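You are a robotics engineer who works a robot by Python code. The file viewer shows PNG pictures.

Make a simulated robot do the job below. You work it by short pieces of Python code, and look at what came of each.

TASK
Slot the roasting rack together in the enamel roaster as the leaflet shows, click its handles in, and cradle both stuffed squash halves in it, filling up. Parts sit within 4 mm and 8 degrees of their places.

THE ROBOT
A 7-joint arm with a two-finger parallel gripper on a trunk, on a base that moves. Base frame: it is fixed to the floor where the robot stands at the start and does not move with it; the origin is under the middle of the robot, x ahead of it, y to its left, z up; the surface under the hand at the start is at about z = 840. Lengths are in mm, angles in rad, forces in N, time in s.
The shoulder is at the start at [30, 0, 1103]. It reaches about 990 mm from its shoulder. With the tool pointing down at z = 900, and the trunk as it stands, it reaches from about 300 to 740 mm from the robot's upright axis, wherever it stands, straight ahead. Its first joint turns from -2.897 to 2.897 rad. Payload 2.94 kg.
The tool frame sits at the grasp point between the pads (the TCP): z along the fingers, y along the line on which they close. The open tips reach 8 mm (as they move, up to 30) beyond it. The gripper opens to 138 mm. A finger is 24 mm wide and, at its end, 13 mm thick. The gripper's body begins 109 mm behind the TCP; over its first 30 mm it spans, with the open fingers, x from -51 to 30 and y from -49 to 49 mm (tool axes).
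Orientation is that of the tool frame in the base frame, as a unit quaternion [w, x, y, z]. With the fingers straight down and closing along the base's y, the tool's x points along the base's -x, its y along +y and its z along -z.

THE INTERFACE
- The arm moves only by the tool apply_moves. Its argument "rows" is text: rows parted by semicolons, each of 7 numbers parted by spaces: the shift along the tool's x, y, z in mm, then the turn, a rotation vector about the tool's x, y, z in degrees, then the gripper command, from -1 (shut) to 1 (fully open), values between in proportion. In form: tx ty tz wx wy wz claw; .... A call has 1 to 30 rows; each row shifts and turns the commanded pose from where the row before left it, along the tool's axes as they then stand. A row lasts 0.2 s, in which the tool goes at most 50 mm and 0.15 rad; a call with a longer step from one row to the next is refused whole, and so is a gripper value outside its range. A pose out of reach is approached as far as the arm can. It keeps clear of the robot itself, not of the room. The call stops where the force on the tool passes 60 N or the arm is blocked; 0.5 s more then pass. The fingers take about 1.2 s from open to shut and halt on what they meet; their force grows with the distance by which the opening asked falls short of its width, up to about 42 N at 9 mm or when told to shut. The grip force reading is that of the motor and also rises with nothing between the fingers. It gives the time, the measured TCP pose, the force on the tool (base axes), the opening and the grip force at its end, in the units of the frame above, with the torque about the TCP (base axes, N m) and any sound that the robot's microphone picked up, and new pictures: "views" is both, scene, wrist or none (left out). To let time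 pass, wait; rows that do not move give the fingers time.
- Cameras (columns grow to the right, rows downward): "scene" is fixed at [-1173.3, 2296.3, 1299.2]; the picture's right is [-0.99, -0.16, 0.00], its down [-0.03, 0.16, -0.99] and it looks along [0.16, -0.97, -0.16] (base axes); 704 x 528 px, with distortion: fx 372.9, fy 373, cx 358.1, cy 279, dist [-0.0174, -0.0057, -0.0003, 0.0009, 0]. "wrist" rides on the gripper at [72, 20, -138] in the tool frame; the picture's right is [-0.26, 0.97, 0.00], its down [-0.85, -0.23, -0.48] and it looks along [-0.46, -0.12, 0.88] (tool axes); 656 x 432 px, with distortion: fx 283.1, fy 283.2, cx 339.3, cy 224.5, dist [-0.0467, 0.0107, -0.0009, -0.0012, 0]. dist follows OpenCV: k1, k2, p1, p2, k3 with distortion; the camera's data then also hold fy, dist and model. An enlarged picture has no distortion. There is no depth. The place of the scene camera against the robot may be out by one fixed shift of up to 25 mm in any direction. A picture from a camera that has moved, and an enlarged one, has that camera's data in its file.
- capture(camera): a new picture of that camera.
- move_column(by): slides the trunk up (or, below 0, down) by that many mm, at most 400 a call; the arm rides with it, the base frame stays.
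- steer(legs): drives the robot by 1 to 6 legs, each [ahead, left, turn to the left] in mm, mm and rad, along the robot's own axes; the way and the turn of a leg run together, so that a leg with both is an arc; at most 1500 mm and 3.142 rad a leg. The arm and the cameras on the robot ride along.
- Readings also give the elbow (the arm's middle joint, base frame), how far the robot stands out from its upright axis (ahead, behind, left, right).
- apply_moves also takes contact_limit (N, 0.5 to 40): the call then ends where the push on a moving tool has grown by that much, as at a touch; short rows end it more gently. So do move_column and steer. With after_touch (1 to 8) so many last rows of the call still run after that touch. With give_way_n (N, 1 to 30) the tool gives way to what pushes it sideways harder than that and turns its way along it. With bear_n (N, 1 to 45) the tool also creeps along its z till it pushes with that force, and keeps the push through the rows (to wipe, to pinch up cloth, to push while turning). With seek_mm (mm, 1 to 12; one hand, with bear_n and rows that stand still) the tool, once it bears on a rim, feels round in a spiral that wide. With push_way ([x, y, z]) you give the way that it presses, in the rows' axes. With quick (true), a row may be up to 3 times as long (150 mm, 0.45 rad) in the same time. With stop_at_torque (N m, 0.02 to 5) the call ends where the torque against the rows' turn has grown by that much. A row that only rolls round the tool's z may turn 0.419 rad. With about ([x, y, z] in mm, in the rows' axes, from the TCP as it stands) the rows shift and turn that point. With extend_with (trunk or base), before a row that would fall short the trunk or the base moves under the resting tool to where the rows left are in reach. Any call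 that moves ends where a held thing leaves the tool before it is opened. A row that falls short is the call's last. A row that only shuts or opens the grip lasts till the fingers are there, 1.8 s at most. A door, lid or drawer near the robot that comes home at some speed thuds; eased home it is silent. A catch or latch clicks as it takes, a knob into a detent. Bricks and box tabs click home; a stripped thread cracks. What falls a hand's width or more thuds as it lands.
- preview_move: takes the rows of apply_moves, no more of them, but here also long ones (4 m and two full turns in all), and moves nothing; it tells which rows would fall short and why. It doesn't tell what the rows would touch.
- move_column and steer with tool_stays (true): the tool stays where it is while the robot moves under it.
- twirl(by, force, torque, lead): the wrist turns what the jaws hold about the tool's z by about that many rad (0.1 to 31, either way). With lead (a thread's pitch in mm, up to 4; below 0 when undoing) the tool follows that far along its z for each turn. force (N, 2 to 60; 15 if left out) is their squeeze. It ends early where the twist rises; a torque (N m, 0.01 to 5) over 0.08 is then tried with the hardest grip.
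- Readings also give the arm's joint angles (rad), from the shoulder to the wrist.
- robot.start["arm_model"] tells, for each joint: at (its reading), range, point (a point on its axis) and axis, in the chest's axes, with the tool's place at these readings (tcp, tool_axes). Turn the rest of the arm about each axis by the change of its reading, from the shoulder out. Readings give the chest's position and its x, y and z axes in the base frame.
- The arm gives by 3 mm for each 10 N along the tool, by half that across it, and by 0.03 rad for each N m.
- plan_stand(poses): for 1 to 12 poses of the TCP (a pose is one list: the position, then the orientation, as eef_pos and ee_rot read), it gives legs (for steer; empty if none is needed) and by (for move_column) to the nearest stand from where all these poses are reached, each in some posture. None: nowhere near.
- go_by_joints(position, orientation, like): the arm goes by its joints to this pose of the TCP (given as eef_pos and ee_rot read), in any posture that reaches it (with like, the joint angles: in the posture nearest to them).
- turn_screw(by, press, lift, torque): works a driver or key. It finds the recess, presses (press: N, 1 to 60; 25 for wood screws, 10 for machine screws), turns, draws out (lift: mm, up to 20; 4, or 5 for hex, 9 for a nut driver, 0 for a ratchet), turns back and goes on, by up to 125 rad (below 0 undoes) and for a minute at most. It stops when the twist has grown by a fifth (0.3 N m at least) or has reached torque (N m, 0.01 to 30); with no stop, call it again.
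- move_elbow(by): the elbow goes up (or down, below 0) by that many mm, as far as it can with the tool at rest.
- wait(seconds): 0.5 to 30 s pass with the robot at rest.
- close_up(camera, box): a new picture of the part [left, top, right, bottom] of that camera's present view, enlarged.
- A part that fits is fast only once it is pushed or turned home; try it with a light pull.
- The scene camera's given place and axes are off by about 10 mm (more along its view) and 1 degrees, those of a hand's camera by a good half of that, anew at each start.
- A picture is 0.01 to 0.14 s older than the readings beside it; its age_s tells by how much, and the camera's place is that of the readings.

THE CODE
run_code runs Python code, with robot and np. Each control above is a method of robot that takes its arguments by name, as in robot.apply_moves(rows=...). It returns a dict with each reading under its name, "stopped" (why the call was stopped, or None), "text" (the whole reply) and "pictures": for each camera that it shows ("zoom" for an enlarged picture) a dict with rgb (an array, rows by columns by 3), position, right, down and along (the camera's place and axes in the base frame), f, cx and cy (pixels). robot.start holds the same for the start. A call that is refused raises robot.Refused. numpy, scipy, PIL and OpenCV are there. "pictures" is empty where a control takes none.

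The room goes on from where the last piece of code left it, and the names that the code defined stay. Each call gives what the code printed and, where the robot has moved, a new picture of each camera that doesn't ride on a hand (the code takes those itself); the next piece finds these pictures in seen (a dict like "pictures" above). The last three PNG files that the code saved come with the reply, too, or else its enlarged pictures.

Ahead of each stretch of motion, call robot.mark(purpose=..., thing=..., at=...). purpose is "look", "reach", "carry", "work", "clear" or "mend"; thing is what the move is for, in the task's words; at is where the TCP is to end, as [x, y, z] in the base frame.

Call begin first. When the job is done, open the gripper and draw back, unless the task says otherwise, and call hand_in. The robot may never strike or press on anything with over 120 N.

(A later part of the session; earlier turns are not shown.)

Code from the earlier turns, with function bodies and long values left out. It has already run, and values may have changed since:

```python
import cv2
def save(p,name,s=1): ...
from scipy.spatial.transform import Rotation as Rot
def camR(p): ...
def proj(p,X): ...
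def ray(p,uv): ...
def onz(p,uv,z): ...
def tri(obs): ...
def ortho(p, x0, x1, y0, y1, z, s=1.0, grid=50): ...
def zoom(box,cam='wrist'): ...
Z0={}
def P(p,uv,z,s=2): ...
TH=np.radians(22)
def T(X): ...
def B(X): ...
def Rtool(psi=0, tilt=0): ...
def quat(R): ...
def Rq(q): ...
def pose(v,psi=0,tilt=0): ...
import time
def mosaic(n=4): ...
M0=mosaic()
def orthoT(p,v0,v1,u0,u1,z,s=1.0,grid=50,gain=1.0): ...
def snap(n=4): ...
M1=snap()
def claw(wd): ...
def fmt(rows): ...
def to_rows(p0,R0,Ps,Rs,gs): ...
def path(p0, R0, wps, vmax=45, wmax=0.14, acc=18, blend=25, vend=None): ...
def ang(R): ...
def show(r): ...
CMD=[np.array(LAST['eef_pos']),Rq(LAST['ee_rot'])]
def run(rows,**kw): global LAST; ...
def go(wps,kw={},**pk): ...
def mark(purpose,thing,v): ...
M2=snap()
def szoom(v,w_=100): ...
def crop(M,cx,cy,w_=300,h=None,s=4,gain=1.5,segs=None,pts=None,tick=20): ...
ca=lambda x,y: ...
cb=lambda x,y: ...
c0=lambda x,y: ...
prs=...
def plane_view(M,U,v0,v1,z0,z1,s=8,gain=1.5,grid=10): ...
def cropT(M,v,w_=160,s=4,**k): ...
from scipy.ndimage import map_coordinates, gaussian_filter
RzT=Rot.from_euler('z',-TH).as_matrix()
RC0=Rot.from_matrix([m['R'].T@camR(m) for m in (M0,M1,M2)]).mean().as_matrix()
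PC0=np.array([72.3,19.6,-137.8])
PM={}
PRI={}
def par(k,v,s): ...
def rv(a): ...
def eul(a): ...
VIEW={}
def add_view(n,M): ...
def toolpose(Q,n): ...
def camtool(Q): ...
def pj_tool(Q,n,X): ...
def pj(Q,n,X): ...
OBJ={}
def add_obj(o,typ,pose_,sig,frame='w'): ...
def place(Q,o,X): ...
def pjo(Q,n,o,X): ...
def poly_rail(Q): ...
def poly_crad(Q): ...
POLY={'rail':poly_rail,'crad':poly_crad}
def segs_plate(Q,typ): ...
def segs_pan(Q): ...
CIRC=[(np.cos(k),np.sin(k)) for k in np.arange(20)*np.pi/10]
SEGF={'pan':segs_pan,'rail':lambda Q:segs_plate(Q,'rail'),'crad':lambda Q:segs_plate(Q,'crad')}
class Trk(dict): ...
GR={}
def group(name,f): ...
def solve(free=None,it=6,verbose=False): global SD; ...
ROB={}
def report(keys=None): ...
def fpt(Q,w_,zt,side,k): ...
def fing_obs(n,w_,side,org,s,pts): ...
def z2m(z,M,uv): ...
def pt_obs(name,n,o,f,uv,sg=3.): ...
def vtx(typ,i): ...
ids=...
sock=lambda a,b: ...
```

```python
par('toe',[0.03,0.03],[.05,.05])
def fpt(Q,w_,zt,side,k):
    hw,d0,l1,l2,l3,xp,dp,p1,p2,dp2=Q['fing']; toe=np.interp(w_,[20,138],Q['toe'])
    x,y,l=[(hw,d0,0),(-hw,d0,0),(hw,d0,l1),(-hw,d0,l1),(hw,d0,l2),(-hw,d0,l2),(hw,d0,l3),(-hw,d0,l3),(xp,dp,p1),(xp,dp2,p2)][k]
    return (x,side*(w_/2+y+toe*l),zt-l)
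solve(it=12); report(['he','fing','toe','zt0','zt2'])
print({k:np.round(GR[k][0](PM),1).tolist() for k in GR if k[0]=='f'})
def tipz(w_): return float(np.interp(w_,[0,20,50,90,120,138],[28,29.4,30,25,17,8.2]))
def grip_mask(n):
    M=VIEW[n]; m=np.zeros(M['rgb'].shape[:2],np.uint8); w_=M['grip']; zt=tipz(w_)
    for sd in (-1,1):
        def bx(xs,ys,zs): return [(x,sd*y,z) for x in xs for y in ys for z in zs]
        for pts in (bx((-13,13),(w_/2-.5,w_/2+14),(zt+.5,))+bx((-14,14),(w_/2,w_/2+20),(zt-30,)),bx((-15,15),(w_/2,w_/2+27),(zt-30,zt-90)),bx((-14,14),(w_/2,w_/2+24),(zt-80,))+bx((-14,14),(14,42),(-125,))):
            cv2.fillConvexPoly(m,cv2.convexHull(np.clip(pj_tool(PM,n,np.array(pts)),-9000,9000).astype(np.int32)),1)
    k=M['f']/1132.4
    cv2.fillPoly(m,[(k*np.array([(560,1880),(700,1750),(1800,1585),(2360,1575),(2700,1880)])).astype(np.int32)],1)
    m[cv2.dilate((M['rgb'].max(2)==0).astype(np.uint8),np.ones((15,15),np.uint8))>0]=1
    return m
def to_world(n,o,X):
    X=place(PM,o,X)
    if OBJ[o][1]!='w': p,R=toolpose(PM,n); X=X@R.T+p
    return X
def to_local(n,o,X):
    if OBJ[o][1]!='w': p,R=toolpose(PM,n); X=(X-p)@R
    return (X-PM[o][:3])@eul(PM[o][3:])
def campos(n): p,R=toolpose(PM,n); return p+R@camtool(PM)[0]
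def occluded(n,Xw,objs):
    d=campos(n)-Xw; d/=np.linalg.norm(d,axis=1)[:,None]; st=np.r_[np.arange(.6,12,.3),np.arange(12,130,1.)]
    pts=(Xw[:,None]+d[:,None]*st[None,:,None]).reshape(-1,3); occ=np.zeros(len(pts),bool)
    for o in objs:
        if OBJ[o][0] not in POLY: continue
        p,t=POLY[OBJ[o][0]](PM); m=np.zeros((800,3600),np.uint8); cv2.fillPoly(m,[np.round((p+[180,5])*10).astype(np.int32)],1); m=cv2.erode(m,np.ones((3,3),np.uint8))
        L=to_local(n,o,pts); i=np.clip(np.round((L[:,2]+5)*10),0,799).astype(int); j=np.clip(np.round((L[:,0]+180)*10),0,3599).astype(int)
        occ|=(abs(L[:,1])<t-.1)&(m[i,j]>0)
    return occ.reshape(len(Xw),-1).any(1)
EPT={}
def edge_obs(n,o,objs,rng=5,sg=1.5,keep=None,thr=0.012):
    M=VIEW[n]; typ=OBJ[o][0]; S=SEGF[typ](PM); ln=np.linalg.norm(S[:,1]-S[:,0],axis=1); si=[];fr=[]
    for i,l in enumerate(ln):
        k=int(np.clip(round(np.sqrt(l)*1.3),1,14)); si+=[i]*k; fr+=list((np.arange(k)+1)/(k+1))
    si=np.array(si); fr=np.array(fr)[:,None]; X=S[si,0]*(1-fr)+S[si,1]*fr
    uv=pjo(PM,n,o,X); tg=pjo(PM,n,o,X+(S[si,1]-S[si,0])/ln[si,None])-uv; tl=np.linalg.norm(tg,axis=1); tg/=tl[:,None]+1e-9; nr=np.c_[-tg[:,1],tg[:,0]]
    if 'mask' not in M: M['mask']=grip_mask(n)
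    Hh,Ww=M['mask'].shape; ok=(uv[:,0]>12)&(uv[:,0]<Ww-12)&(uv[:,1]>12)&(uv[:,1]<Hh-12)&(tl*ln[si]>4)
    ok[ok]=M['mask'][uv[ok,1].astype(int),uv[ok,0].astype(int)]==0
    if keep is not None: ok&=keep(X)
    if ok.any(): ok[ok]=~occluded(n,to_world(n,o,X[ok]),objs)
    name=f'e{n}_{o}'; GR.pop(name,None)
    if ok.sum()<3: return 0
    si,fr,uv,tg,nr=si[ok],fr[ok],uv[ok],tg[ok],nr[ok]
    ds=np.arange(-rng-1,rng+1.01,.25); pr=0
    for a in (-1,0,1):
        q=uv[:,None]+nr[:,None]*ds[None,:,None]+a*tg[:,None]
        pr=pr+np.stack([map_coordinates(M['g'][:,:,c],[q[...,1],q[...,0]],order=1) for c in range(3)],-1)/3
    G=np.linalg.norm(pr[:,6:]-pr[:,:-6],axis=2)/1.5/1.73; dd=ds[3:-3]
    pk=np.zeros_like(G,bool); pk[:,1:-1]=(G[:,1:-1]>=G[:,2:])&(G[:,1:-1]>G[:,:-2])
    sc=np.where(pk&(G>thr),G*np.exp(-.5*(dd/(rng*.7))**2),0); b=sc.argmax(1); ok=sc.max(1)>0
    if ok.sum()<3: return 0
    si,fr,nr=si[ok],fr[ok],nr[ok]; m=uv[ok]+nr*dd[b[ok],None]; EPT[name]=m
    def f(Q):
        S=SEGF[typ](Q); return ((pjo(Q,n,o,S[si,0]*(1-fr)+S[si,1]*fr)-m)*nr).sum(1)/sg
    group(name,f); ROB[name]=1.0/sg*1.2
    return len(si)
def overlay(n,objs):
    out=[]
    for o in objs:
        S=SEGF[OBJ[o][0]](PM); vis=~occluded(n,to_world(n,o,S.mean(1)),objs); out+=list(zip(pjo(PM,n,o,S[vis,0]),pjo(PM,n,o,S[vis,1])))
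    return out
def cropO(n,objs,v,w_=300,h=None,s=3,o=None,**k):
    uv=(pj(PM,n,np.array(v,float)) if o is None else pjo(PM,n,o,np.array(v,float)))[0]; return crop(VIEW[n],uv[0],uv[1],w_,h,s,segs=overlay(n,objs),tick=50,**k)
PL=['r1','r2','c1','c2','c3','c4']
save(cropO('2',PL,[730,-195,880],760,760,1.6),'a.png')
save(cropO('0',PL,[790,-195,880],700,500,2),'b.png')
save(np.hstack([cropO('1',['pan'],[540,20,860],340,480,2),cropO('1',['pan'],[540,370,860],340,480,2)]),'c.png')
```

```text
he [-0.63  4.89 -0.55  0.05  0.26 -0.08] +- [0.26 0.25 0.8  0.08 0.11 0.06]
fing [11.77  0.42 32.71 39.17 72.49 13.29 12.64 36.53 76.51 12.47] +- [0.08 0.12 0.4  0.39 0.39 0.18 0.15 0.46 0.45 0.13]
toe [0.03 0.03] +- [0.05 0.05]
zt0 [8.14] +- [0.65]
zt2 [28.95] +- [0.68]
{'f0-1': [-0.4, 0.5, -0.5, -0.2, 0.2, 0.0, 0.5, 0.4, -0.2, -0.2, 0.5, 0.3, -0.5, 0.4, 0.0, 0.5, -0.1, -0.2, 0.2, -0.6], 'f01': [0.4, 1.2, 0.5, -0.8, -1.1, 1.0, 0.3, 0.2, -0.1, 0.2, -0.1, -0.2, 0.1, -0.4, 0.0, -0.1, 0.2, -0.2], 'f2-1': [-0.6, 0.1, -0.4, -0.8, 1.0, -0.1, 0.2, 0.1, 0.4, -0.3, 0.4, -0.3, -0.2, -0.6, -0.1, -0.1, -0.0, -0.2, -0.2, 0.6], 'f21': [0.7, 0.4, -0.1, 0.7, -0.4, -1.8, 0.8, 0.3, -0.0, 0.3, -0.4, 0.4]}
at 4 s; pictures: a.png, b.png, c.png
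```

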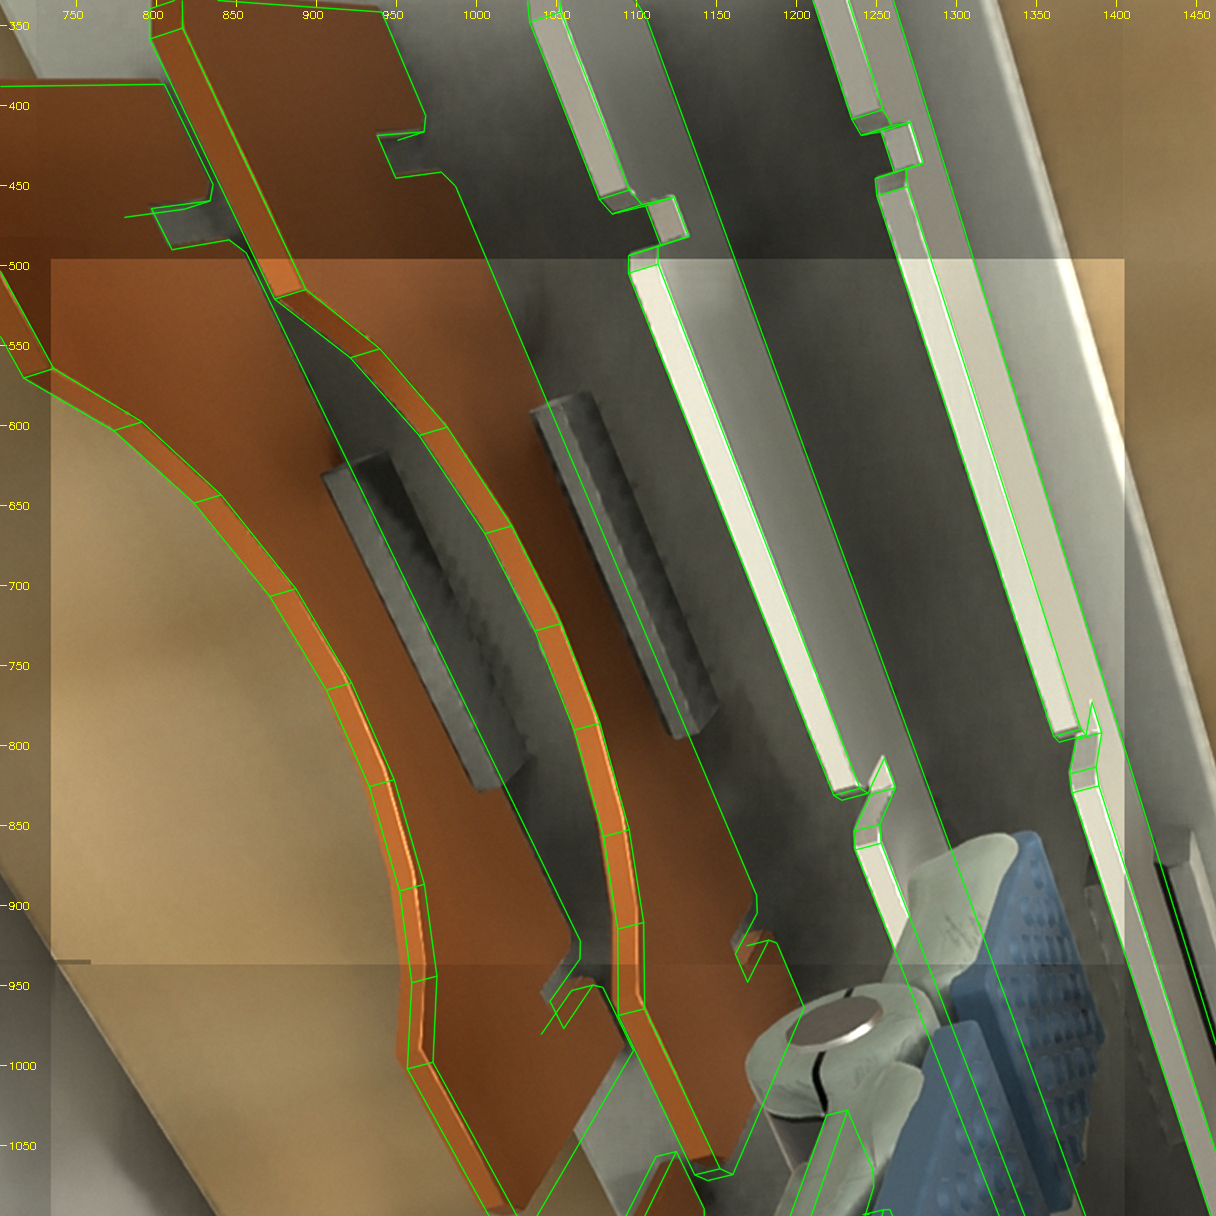

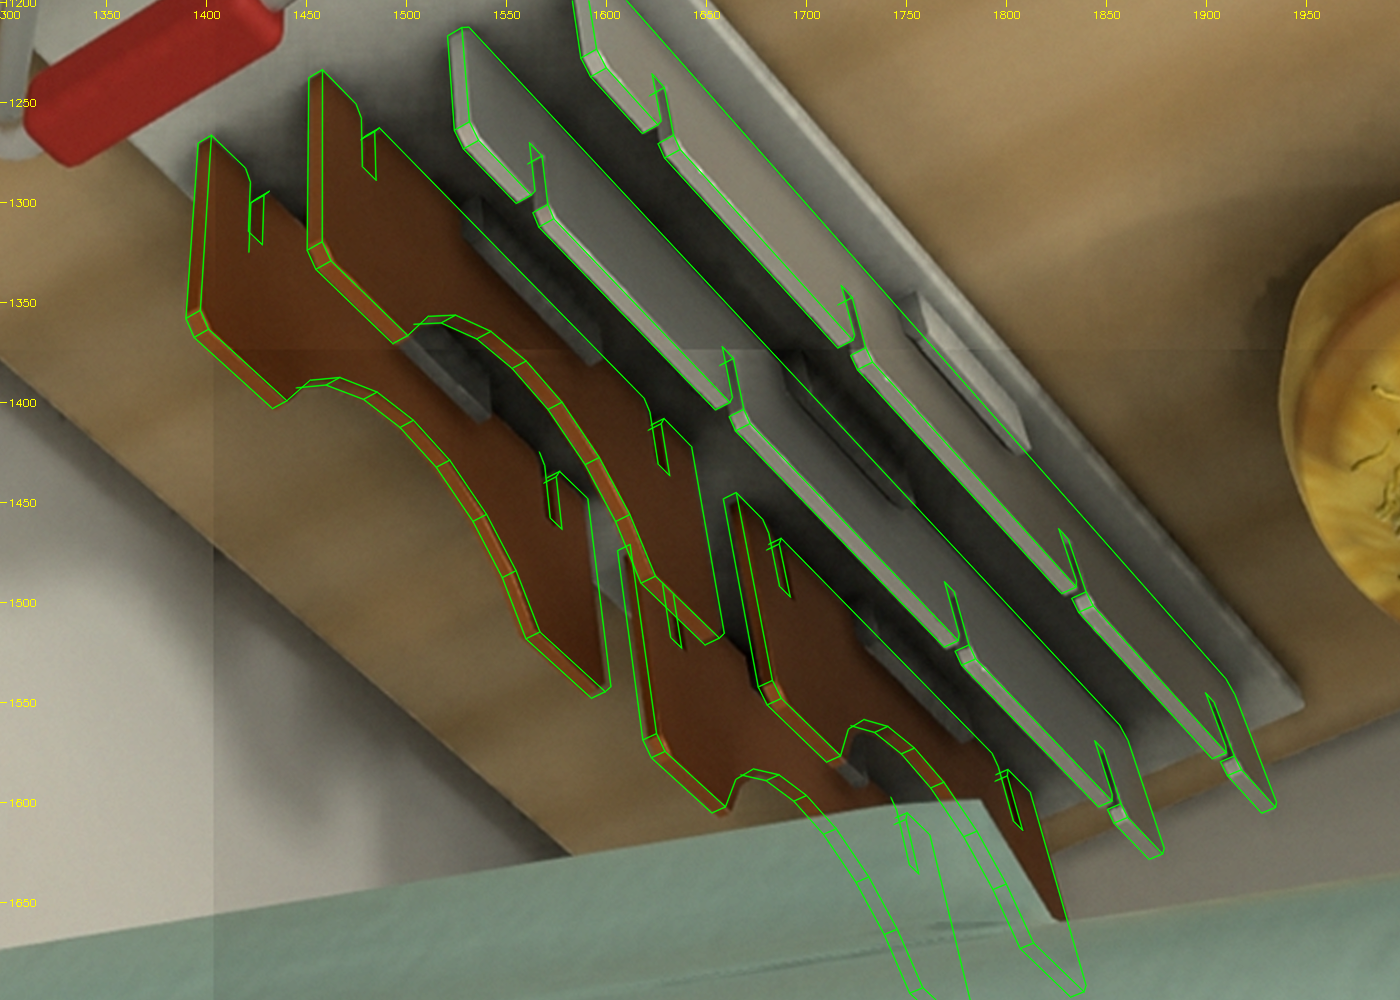

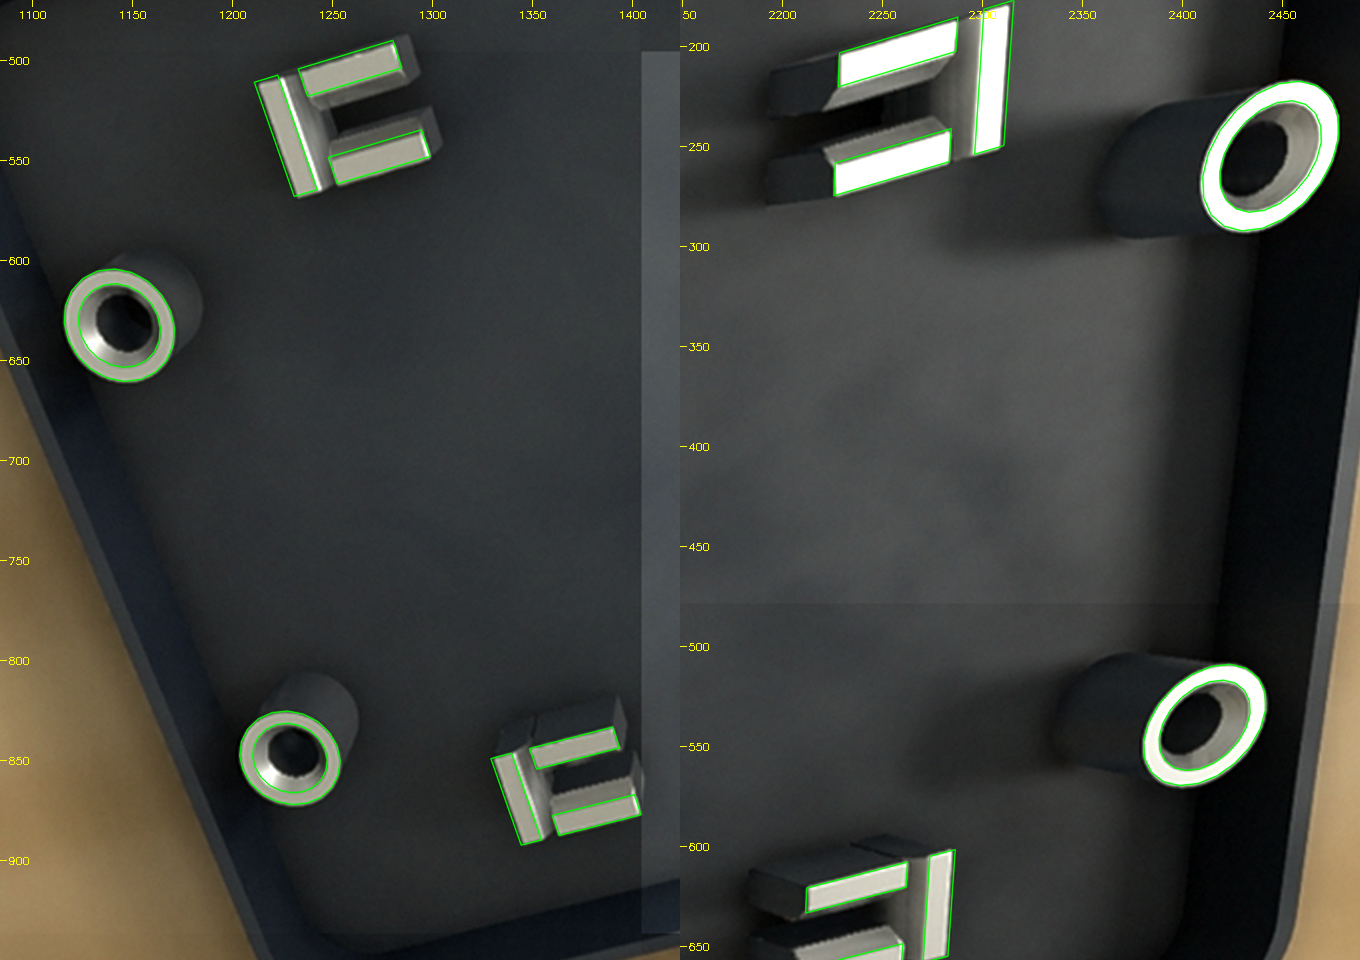

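```python
for k in list(GR):
    if k[0]=='f': group(k,GR[k][0])
nb=lambda X:(X[:,2]>1.5)
t=time.time()
for it,rng in enumerate((7,5,4,3)):
    cnt=[]
    for n in '012':
        for o in PL: cnt.append(edge_obs(n,o,PL,rng=rng if n=='2' else max(2.5,rng*.6),keep=nb))
        cnt.append(edge_obs(n,'pan',[],rng=min(rng,4)))
    if it==1:
        for k in list(GR):
            if k[0]=='m': GR.pop(k)
    solve(it=5); print(cnt,time.time()-t)
report()
print({k:round(float(np.median(abs(GR[k][0](PM)))*1.5),2) for k in GR if k[0]=='e'})
save(cropO('2',PL,[730,-195,880],760,760,1.6),'a.png')
```

```text
[222, 198, 192, 196, 98, 87, 239, 188, 178, 84, 23, 197, 195, 441, 161, 230, 165, 176, 54, 0, 0] 1.763566255569458
[218, 197, 189, 191, 106, 83, 237, 185, 173, 77, 39, 194, 188, 442, 160, 230, 163, 198, 53, 0, 0] 2.4538910388946533
[223, 201, 190, 189, 104, 81, 237, 191, 182, 78, 35, 191, 190, 442, 167, 238, 164, 197, 53, 0, 0] 2.9524073600769043
[223, 201, 190, 189, 104, 81, 232, 191, 183, 78, 35, 191, 190, 442, 166, 237, 164, 196, 53, 0, 0] 3.4556503295898438
he [-0.98  4.84 -0.38  0.05  0.34 -0.08] +- [0.31 0.22 0.8  0.06 0.06 0.05]
draill [160.04  36.16   2.95  53.11 133.08   2.41   2.07  17.94   2.04] +- [0.37 0.37 0.11 0.14 0.31 0.03 0.05 0.17 0.02]
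dcrad [77.88 56.78  3.86 59.95  2.62  1.9  18.89  2.01 47.01 28.72] +- [0.18 0.38 0.09 0.14 0.05 0.26 0.4  0.02 0.13 0.37]
dpan [ 60.02   9.04   4.88 143.99 160.1  162.88 167.15  16.98  40.01 202.17   9.19   6.66  21.05] +- [0.16 0.06 0.07 0.39 0.42 0.43 0.44 0.88 0.11 0.51 0.04 0.04 0.88]
v0 [-0.53 -0.28 -0.45  0.03  0.08 -0.05] +- [0.5  0.48 0.49 0.06 0.06 0.05]
v1 [ 0.31  0.1   0.16  0.03 -0.03  0.04] +- [0.46 0.48 0.46 0.06 0.06 0.05]
v2 [ 0.25  0.11  0.14 -0.05 -0.   -0.01] +- [0.57 0.53 0.48 0.07 0.06 0.05]
fing [11.74  0.33 32.73 39.19 72.49 13.25 12.53 36.55 76.53 12.34] +- [0.09 0.22 0.4  0.4  0.43 0.17 0.26 0.48 0.47 0.32]
zt0 [8.17] +- [0.64]
zt2 [28.97] +- [0.67]
pan [544.41 196.47 842.96   0.12  -0.    -0.  ] +- [0.6  0.65 1.38 0.07 0.02 0.02]
r1 [ 819.52 -139.18  845.85    0.1    -0.     -0.59] +- [0.84 0.67 1.02 0.07 0.02 0.26]
r2 [ 819.57 -172.21  845.85    0.08   -0.     -0.66] +- [0.84 0.7  1.02 0.07 0.02 0.25]
c1 [ 729.61 -206.34  845.87    0.1    -0.     -0.4 ] +- [0.71 0.7  1.02 0.08 0.02 0.15]
c2 [ 729.61 -239.28  845.85    0.07    0.     -0.35] +- [0.72 0.75 1.02 0.08 0.02 0.16]
c3 [ 909.86 -206.06  845.84    0.11    0.     -0.38] +- [1.04 0.8  1.02 0.09 0.02 0.17]
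c4 [ 909.74 -238.95  845.84    0.11    0.     -0.33] +- [1.05 0.85 1.02 0.1  0.02 0.25]
toe [0.03 0.03] +- [0. 0.]
{'e0_r1': 0.25, 'e0_r2': 0.25, 'e0_c1': 0.25, 'e0_c2': 0.25, 'e0_c3': 0.24, 'e0_c4': 0.25, 'e0_pan': 0.24, 'e1_r1': 0.25, 'e1_r2': 0.25, 'e1_c1': 0.27, 'e1_c2': 0.24, 'e1_c3': 0.26, 'e1_c4': 0.25, 'e1_pan': 0.24, 'e2_r1': 0.26, 'e2_r2': 0.26, 'e2_c1': 0.26, 'e2_c2': 0.26, 'e2_c3': 0.24}
at 4 s; pictures: a.png
```

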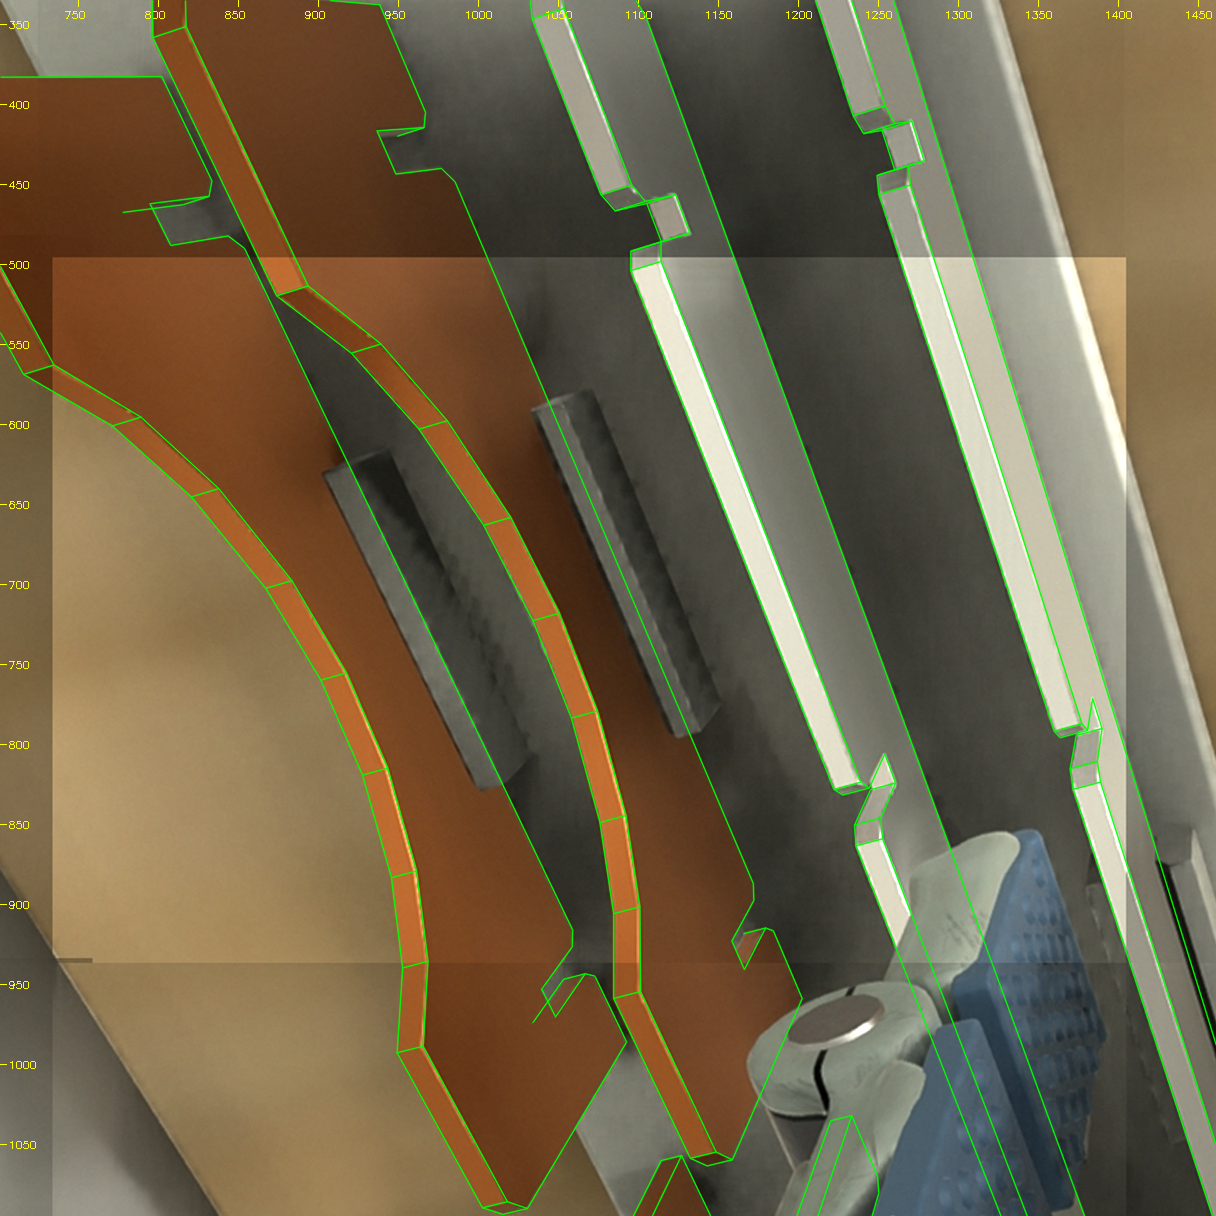

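```python
PRI['draill']=(np.array([160,36,3,53,133,2.4,2,18,2.]),np.array([.1,.2,.2,.05,.1,.1,.1,.2,.1]))
PRI['dcrad'][0][[0,3]]=[78,60]; PRI['dcrad'][1][[0,3]]=.1
PRI['dpan'][0][[0,8,9]]=[60,40,202]; PRI['dpan'][1][[0,8,9]]=.1
solve()
def angT(R): return ang(RzT.T@R)
def sync(n):
    p,R=toolpose(PM,n); print('seen tool',p,angT(R),'minus cmd',p-T(CMD[0])[0],angT(R)-ang(CMD[1])); CMD[0]=RzT.T@p; CMD[1]=RzT.T@R
sync('2')
g=PM['r1'].copy(); print(g)
r=go([([g[0],g[1],945],Rtool(g[3]),18),([g[0],g[1],891.5],Rtool(g[3]),18)],vmax=30,acc=15,vend=7,blend=18)
NV=[2]
def look(objs,rngs=(12,8,5,3,3),free_extra=[],keep=None,n4=4):
    NV[0]+=1; n=str(NV[0]); add_view(n,snap(n4)); refit(n,objs,rngs,free_extra,keep); return n
def refit(n,objs,rngs=(12,8,5,3,3),free_extra=[],keep=None):
    for rng in rngs:
        cnt=[edge_obs(n,o,objs,rng=rng,keep=(keep or {}).get(o,nb if OBJ[o][0] in POLY else None)) for o in objs]
        for o in objs:
            if f'e{n}_{o}' in ROB: ROB[f'e{n}_{o}']=max(.8,rng/4)
        solve(['v'+n]+free_extra,it=6)
    print('view',n,dict(zip(objs,cnt)),{o:round(float(np.median(abs(GR[f'e{n}_{o}'][0](PM)))*1.5),2) for o in objs if f'e{n}_{o}' in GR},'dv',PM['v'+n])
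    p,R=toolpose(PM,n); print('tool',p,angT(R))
n=look(PL)
save(crop(VIEW[n],1300,900,1800,1700,.7,segs=overlay(n,PL),tick=100),'a.png')
save(szoom([820,-139,890],60),'b.png',1.6)
```

```text
seen tool [ 759.74 -121.79  988.36] [ 0.05 -0.1   0.08] minus cmd [-0.26  0.21 -1.64] [ 0.05 -0.1   0.08]
[ 819.4  -139.17  845.94    0.1    -0.     -0.6 ]
t 6.3 T [ 821.13 -140.86  891.6 ] ang [0.15 0.02 0.11] F [ 0.04 -0.45  0.3 ] M [ 0.01 -0.   -0.01] w 19.6 gf 0.0 stop None
  q [0.098, 1.119, -0.175, 0.745, 0.164, 1.288, -0.222] trunk [-323.0, 131.0]
  > joints allow a turn about the tool's z of: [3.491, -2.967]
  cmd [ 819.4  -139.17  891.5 ] [ 0.1 -0.   0. ]
view 3 {'r1': 81, 'r2': 147, 'c1': 122, 'c2': 107, 'c3': 36, 'c4': 71} {'r1': 0.49, 'r2': 0.26, 'c1': 0.25, 'c2': 0.26, 'c3': 0.26, 'c4': 0.5} dv [ 0.03  0.5   0.28 -0.02  0.03 -0.06]
tool [ 820.59 -139.32  891.98] [ 0.02 -0.03  0.01]
at 6 s; pictures: scene, a.png, b.png
```

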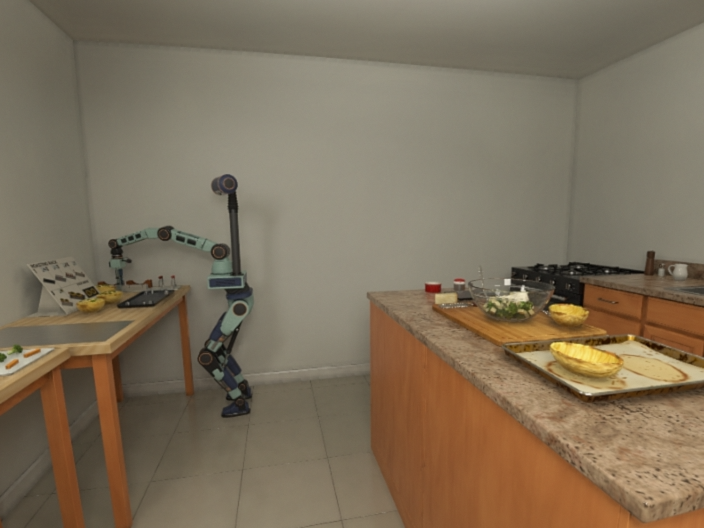

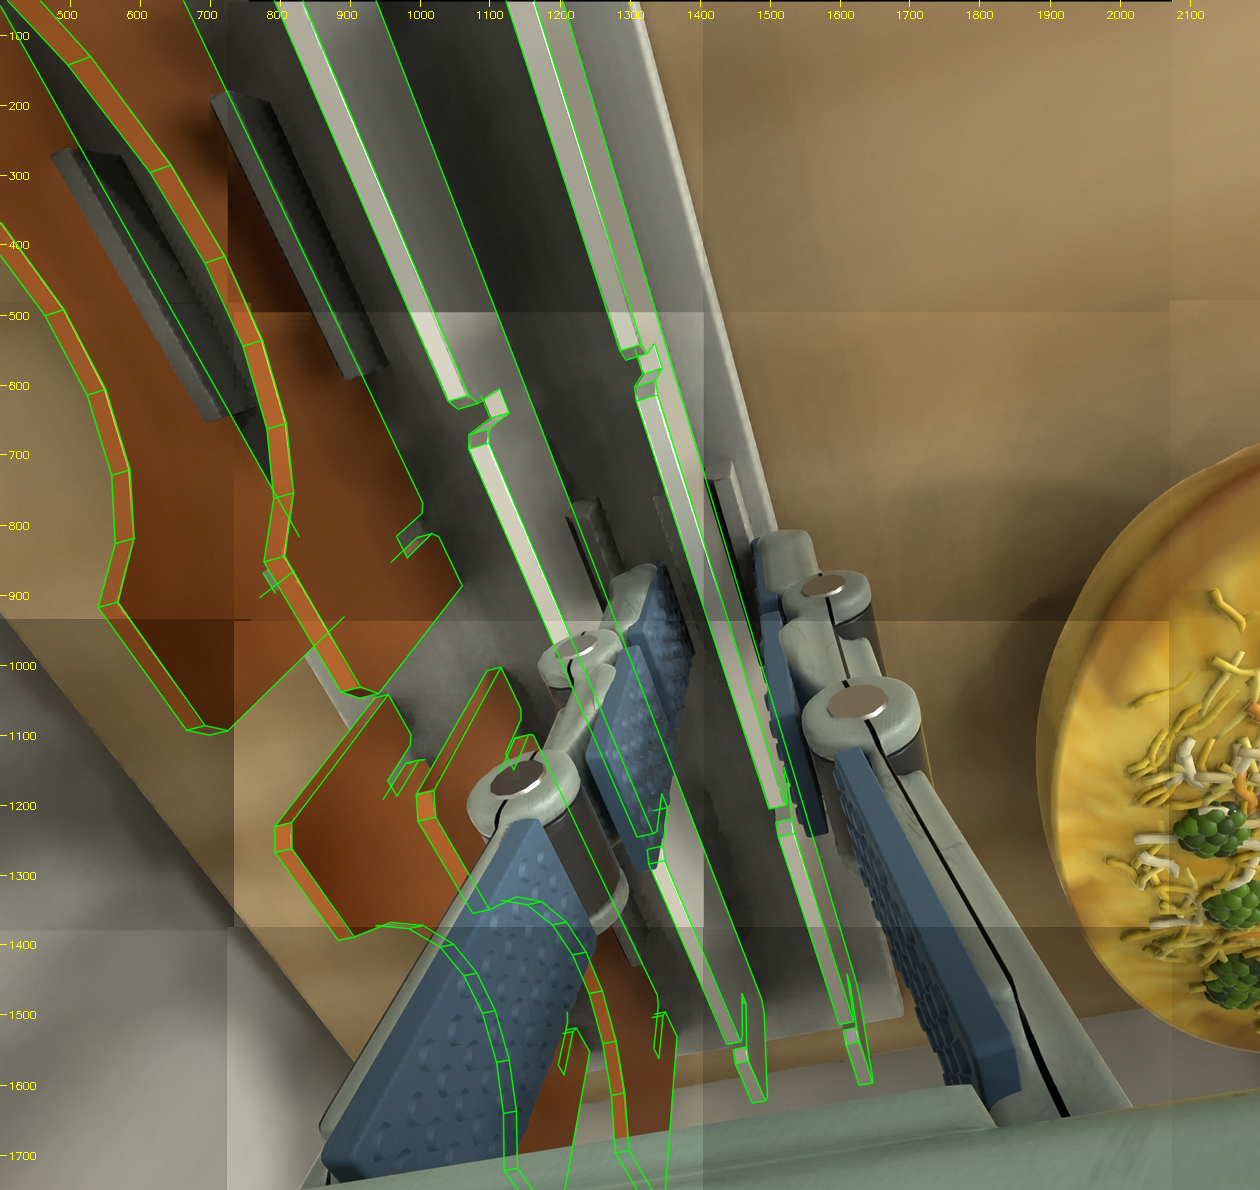

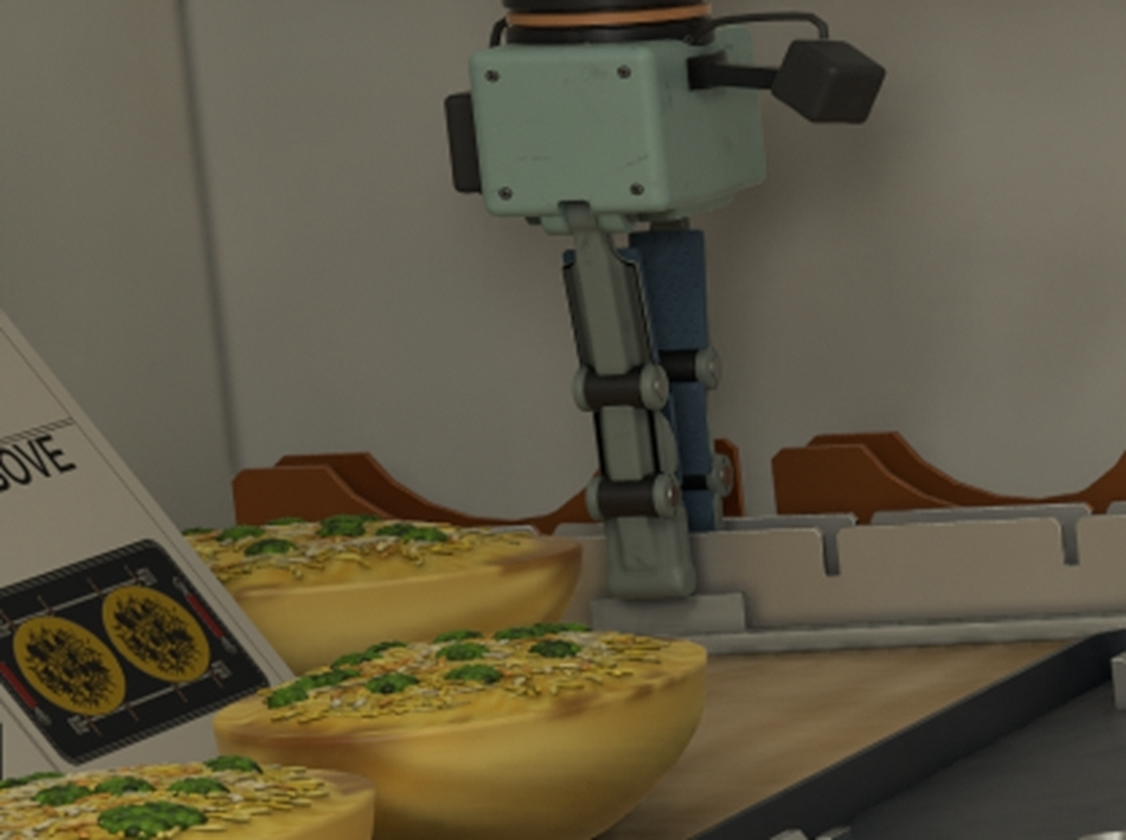

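```python
solve(); sync(n); report(['he','r1','pan'])
r=run([[0,0,0,0,0,0,-1]])
def hold(o,new,n,sig=[3,1,3,1,2,2]):
    p,R=toolpose(PM,n); a=PM[o]; Rl=R.T@eul(a[3:]); e=Rot.from_matrix(Rl).as_euler('ZYX',degrees=True)
    add_obj(new,OBJ[o][0],list(R.T@(a[:3]-p))+list(e),sig,'t'); print('in hand, as grasped',PM[new])
hold('r1','h_r1',n)
ob=['h_r1']+PL[1:]
n=look(ob,free_extra=['h_r1']); report(['h_r1'])
save(crop(VIEW[n],1300,900,1800,1700,.7,segs=overlay(n,ob),tick=100),'a.png')
```

```text
seen tool [ 820.58 -139.5   891.85] [ 0.04 -0.01  0.02] minus cmd [ 1.18 -0.33  0.35] [-0.07 -0.01  0.02]
he [-1.05  4.88 -0.4   0.07  0.37 -0.06] +- [0.3  0.21 0.78 0.06 0.05 0.05]
r1 [ 819.4  -139.26  845.81    0.11   -0.     -0.42] +- [0.47 0.47 0.84 0.06 0.02 0.2 ]
pan [544.25 196.24 843.09   0.12  -0.    -0.  ] +- [0.53 0.42 1.21 0.06 0.02 0.02]
t 7.3 T [ 821.24 -140.58  891.4 ] ang [0.15 0.02 0.11] F [ 0.16 -0.93  0.3 ] M [ 0.04 -0.04  0.01] w 3.8 gf 39.3 stop None
  q [0.098, 1.119, -0.175, 0.745, 0.164, 1.286, -0.222] trunk [-323.0, 131.0]
  > mean force: [0.0, -0.01, -0.09]
  > joints allow a turn about the tool's z of: [3.491, -2.967]
  cmd [ 820.58 -139.5   891.85] [ 0.04 -0.01  0.02]
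in hand, as grasped [  1.17   0.23  46.04 179.93   0.01 179.56]
view 4 {'h_r1': 68, 'r2': 102, 'c1': 123, 'c2': 107, 'c3': 37, 'c4': 83} {'h_r1': 0.26, 'r2': 0.25, 'c1': 0.25, 'c2': 0.26, 'c3': 0.25, 'c4': 0.5} dv [ 0.01  0.29  0.18 -0.    0.01 -0.02]
tool [ 820.68 -139.27  891.68] [ 0.08 -0.    0.03]
h_r1 [  1.35  -0.16  46.39 180.05  -0.21 180.13] +- [0.27 0.24 1.37 0.1  0.38 0.32]
at 7 s; pictures: scene, a.png
```

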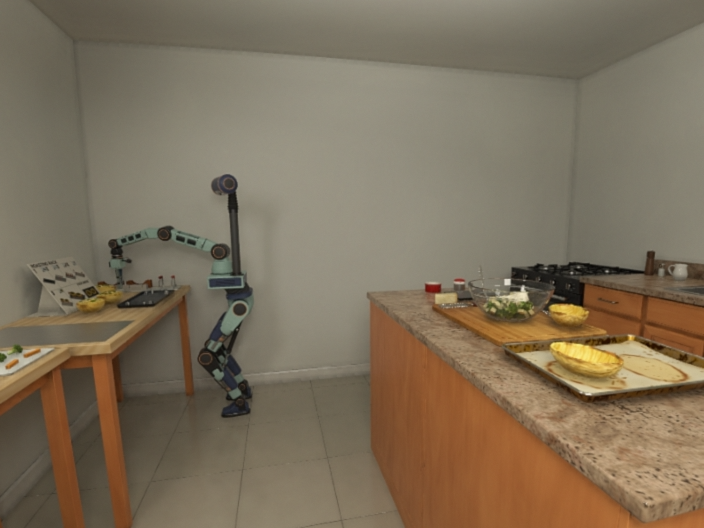

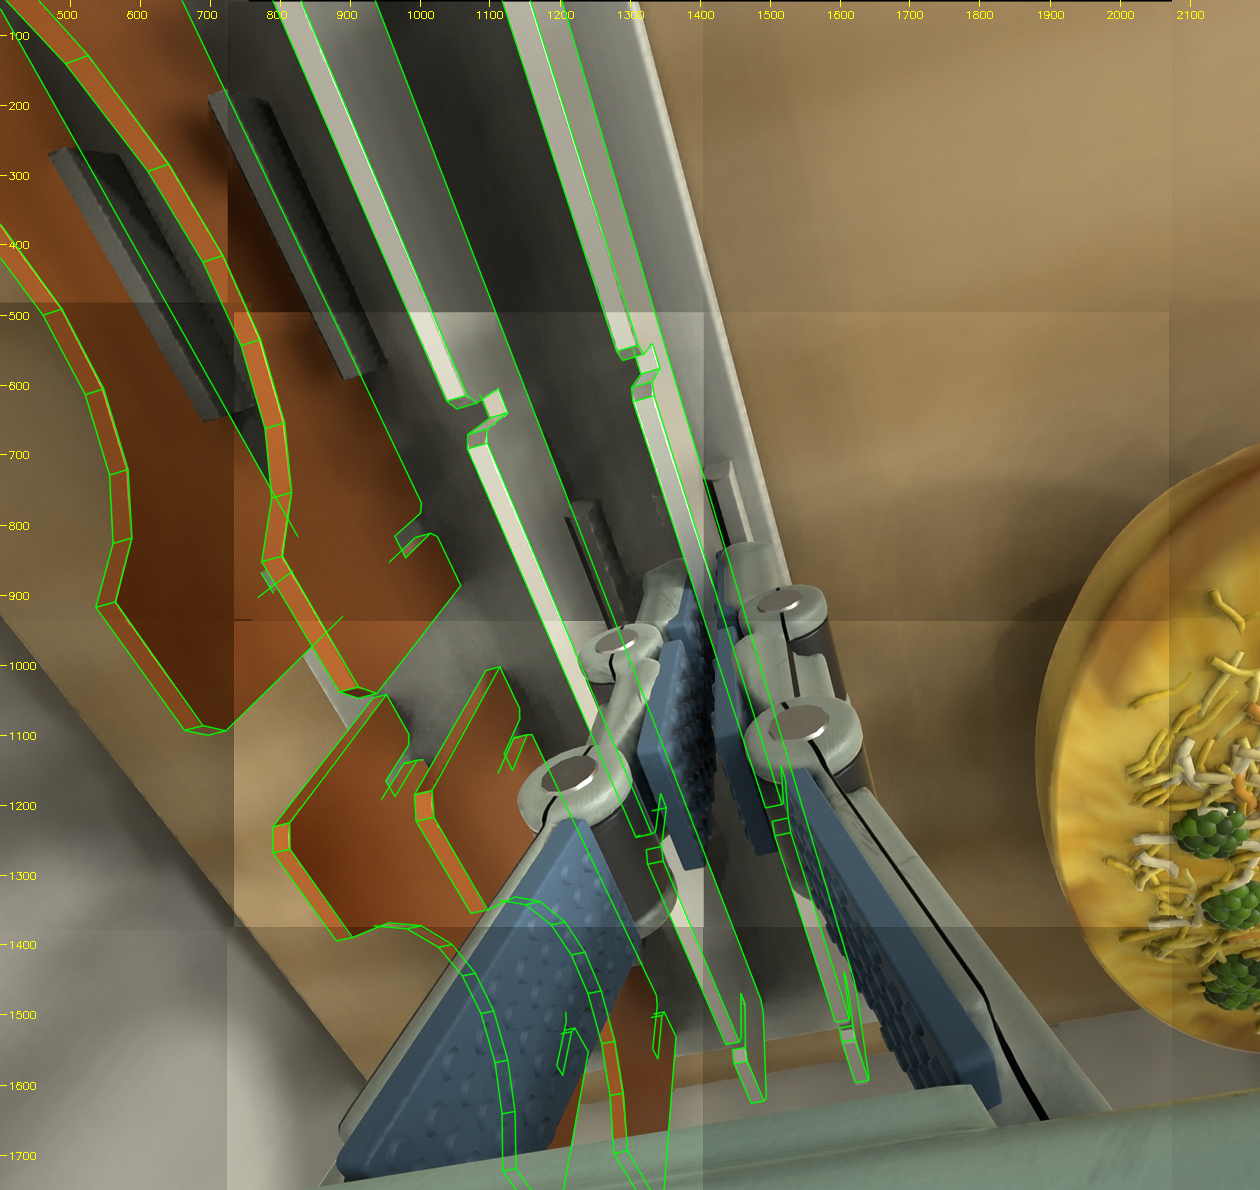

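```python
def grip_mask(n):
    M=VIEW[n]; m=np.zeros(M['rgb'].shape[:2],np.uint8); w_=M['grip']; zt=tipz(w_)
    for sd in (-1,1):
        def bx(xs,ys,zs): return [(x,sd*y,z) for x in xs for y in ys for z in zs]
        for pts in (bx((-12.7,12.7),(w_/2-.5,w_/2+14),(zt+.5,))+bx((-13,13),(w_/2,w_/2+20),(zt-30,)),bx((-13.5,13.5),(w_/2+.3,w_/2+25),(zt-30,zt-86)),bx((-13,13),(w_/2+2,w_/2+24),(zt-80,))+bx((-13,13),(21,42),(-112,))):
            cv2.fillConvexPoly(m,cv2.convexHull(np.clip(pj_tool(PM,n,np.array(pts)),-9000,9000).astype(np.int32)),1)
    k=M['f']/1132.4
    cv2.fillPoly(m,[(k*np.array([(560,1880),(700,1755),(1800,1590),(2360,1580),(2700,1880)])).astype(np.int32)],1)
    m[cv2.dilate((M['rgb'].max(2)==0).astype(np.uint8),np.ones((15,15),np.uint8))>0]=1
    return m
VIEW[n].pop('mask'); refit(n,ob,(4,3,3),['h_r1']); report(['h_r1']); sync(n)
def tool_for(h,loc,yaw,up=0):
    pw=place(PM,'pan',np.array(loc,float))[0]+[0,0,up]; Rw=eul([PM['pan'][3]+yaw,0,0]); a=PM[h]
    R=Rw@eul(a[3:]).T; return pw-R@a[:3],RzT.T@R
pt,Rt=tool_for('h_r1',[-60,0,0],90); print(pt,ang(Rt))
c=T(CMD[0])[0]
mark('carry','first rail of the roasting rack',pt)
rows=path(CMD[0],CMD[1],[(c+[0,0,60],CMD[1],0),([790,-110,990],Rtool(6),0),([505,180,975],Rtool(88),0),(pt+[0,0,50],Rt,0),(pt+[0,0,25],Rt,0)],acc=12,vend=10,vmax=45)
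print(len(rows),robot.preview_move(rows=fmt(rows))['text'])
r=run(rows)
n=look(['h_r1','pan'],rngs=(14,9,5,3,3)); report(['h_r1'])
save(crop(VIEW[n],1300,940,2400,1880,.55,segs=overlay(n,['h_r1','pan']),tick=100),'a.png')
save(szoom([500,196,890],80),'b.png',1.6)
```

```text
view 4 {'h_r1': 68, 'r2': 138, 'c1': 123, 'c2': 107, 'c3': 63, 'c4': 83} {'h_r1': 0.25, 'r2': 0.25, 'c1': 0.25, 'c2': 0.26, 'c3': 0.5, 'c4': 0.5} dv [ 0.01  0.29  0.19 -0.    0.01 -0.02]
tool [ 820.69 -139.27  891.69] [ 0.08 -0.    0.03]
h_r1 [  1.33  -0.15  46.4  180.04  -0.18 180.15] +- [0.27 0.25 1.37 0.1  0.38 0.32]
seen tool [ 820.69 -139.27  891.69] [ 0.08 -0.    0.03] minus cmd [ 0.11  0.23 -0.16] [0.04 0.01 0.01]
[483.97 197.29 889.49] [90.16  0.18 -0.15]
19 every row is in reach
t 11.5 T [483.92 196.42 914.1 ] ang [90.02  0.   -0.41] F [-0.24 -0.33 -1.1 ] M [-0.    0.02  0.03] w 3.8 gf 39.4 stop None
  q [-0.412, 0.346, 0.206, 2.098, -0.11, 0.702, -0.88] trunk [-323.0, 131.0]
  > joints allow a turn about the tool's z of: [4.887, -2.967]
  cmd [483.97 197.29 914.49] [90.16  0.18 -0.15]
view 5 {'h_r1': 66, 'pan': 87} {'h_r1': 0.75, 'pan': 0.25} dv [-0.3  -0.56 -0.43 -0.03  0.04 -0.06]
tool [482.95 196.14 913.52] [90.    0.01 -0.33]
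h_r1 [  1.33  -0.15  46.4  180.04  -0.18 180.15] +- None
at 12 s; pictures: scene, a.png, b.png
```

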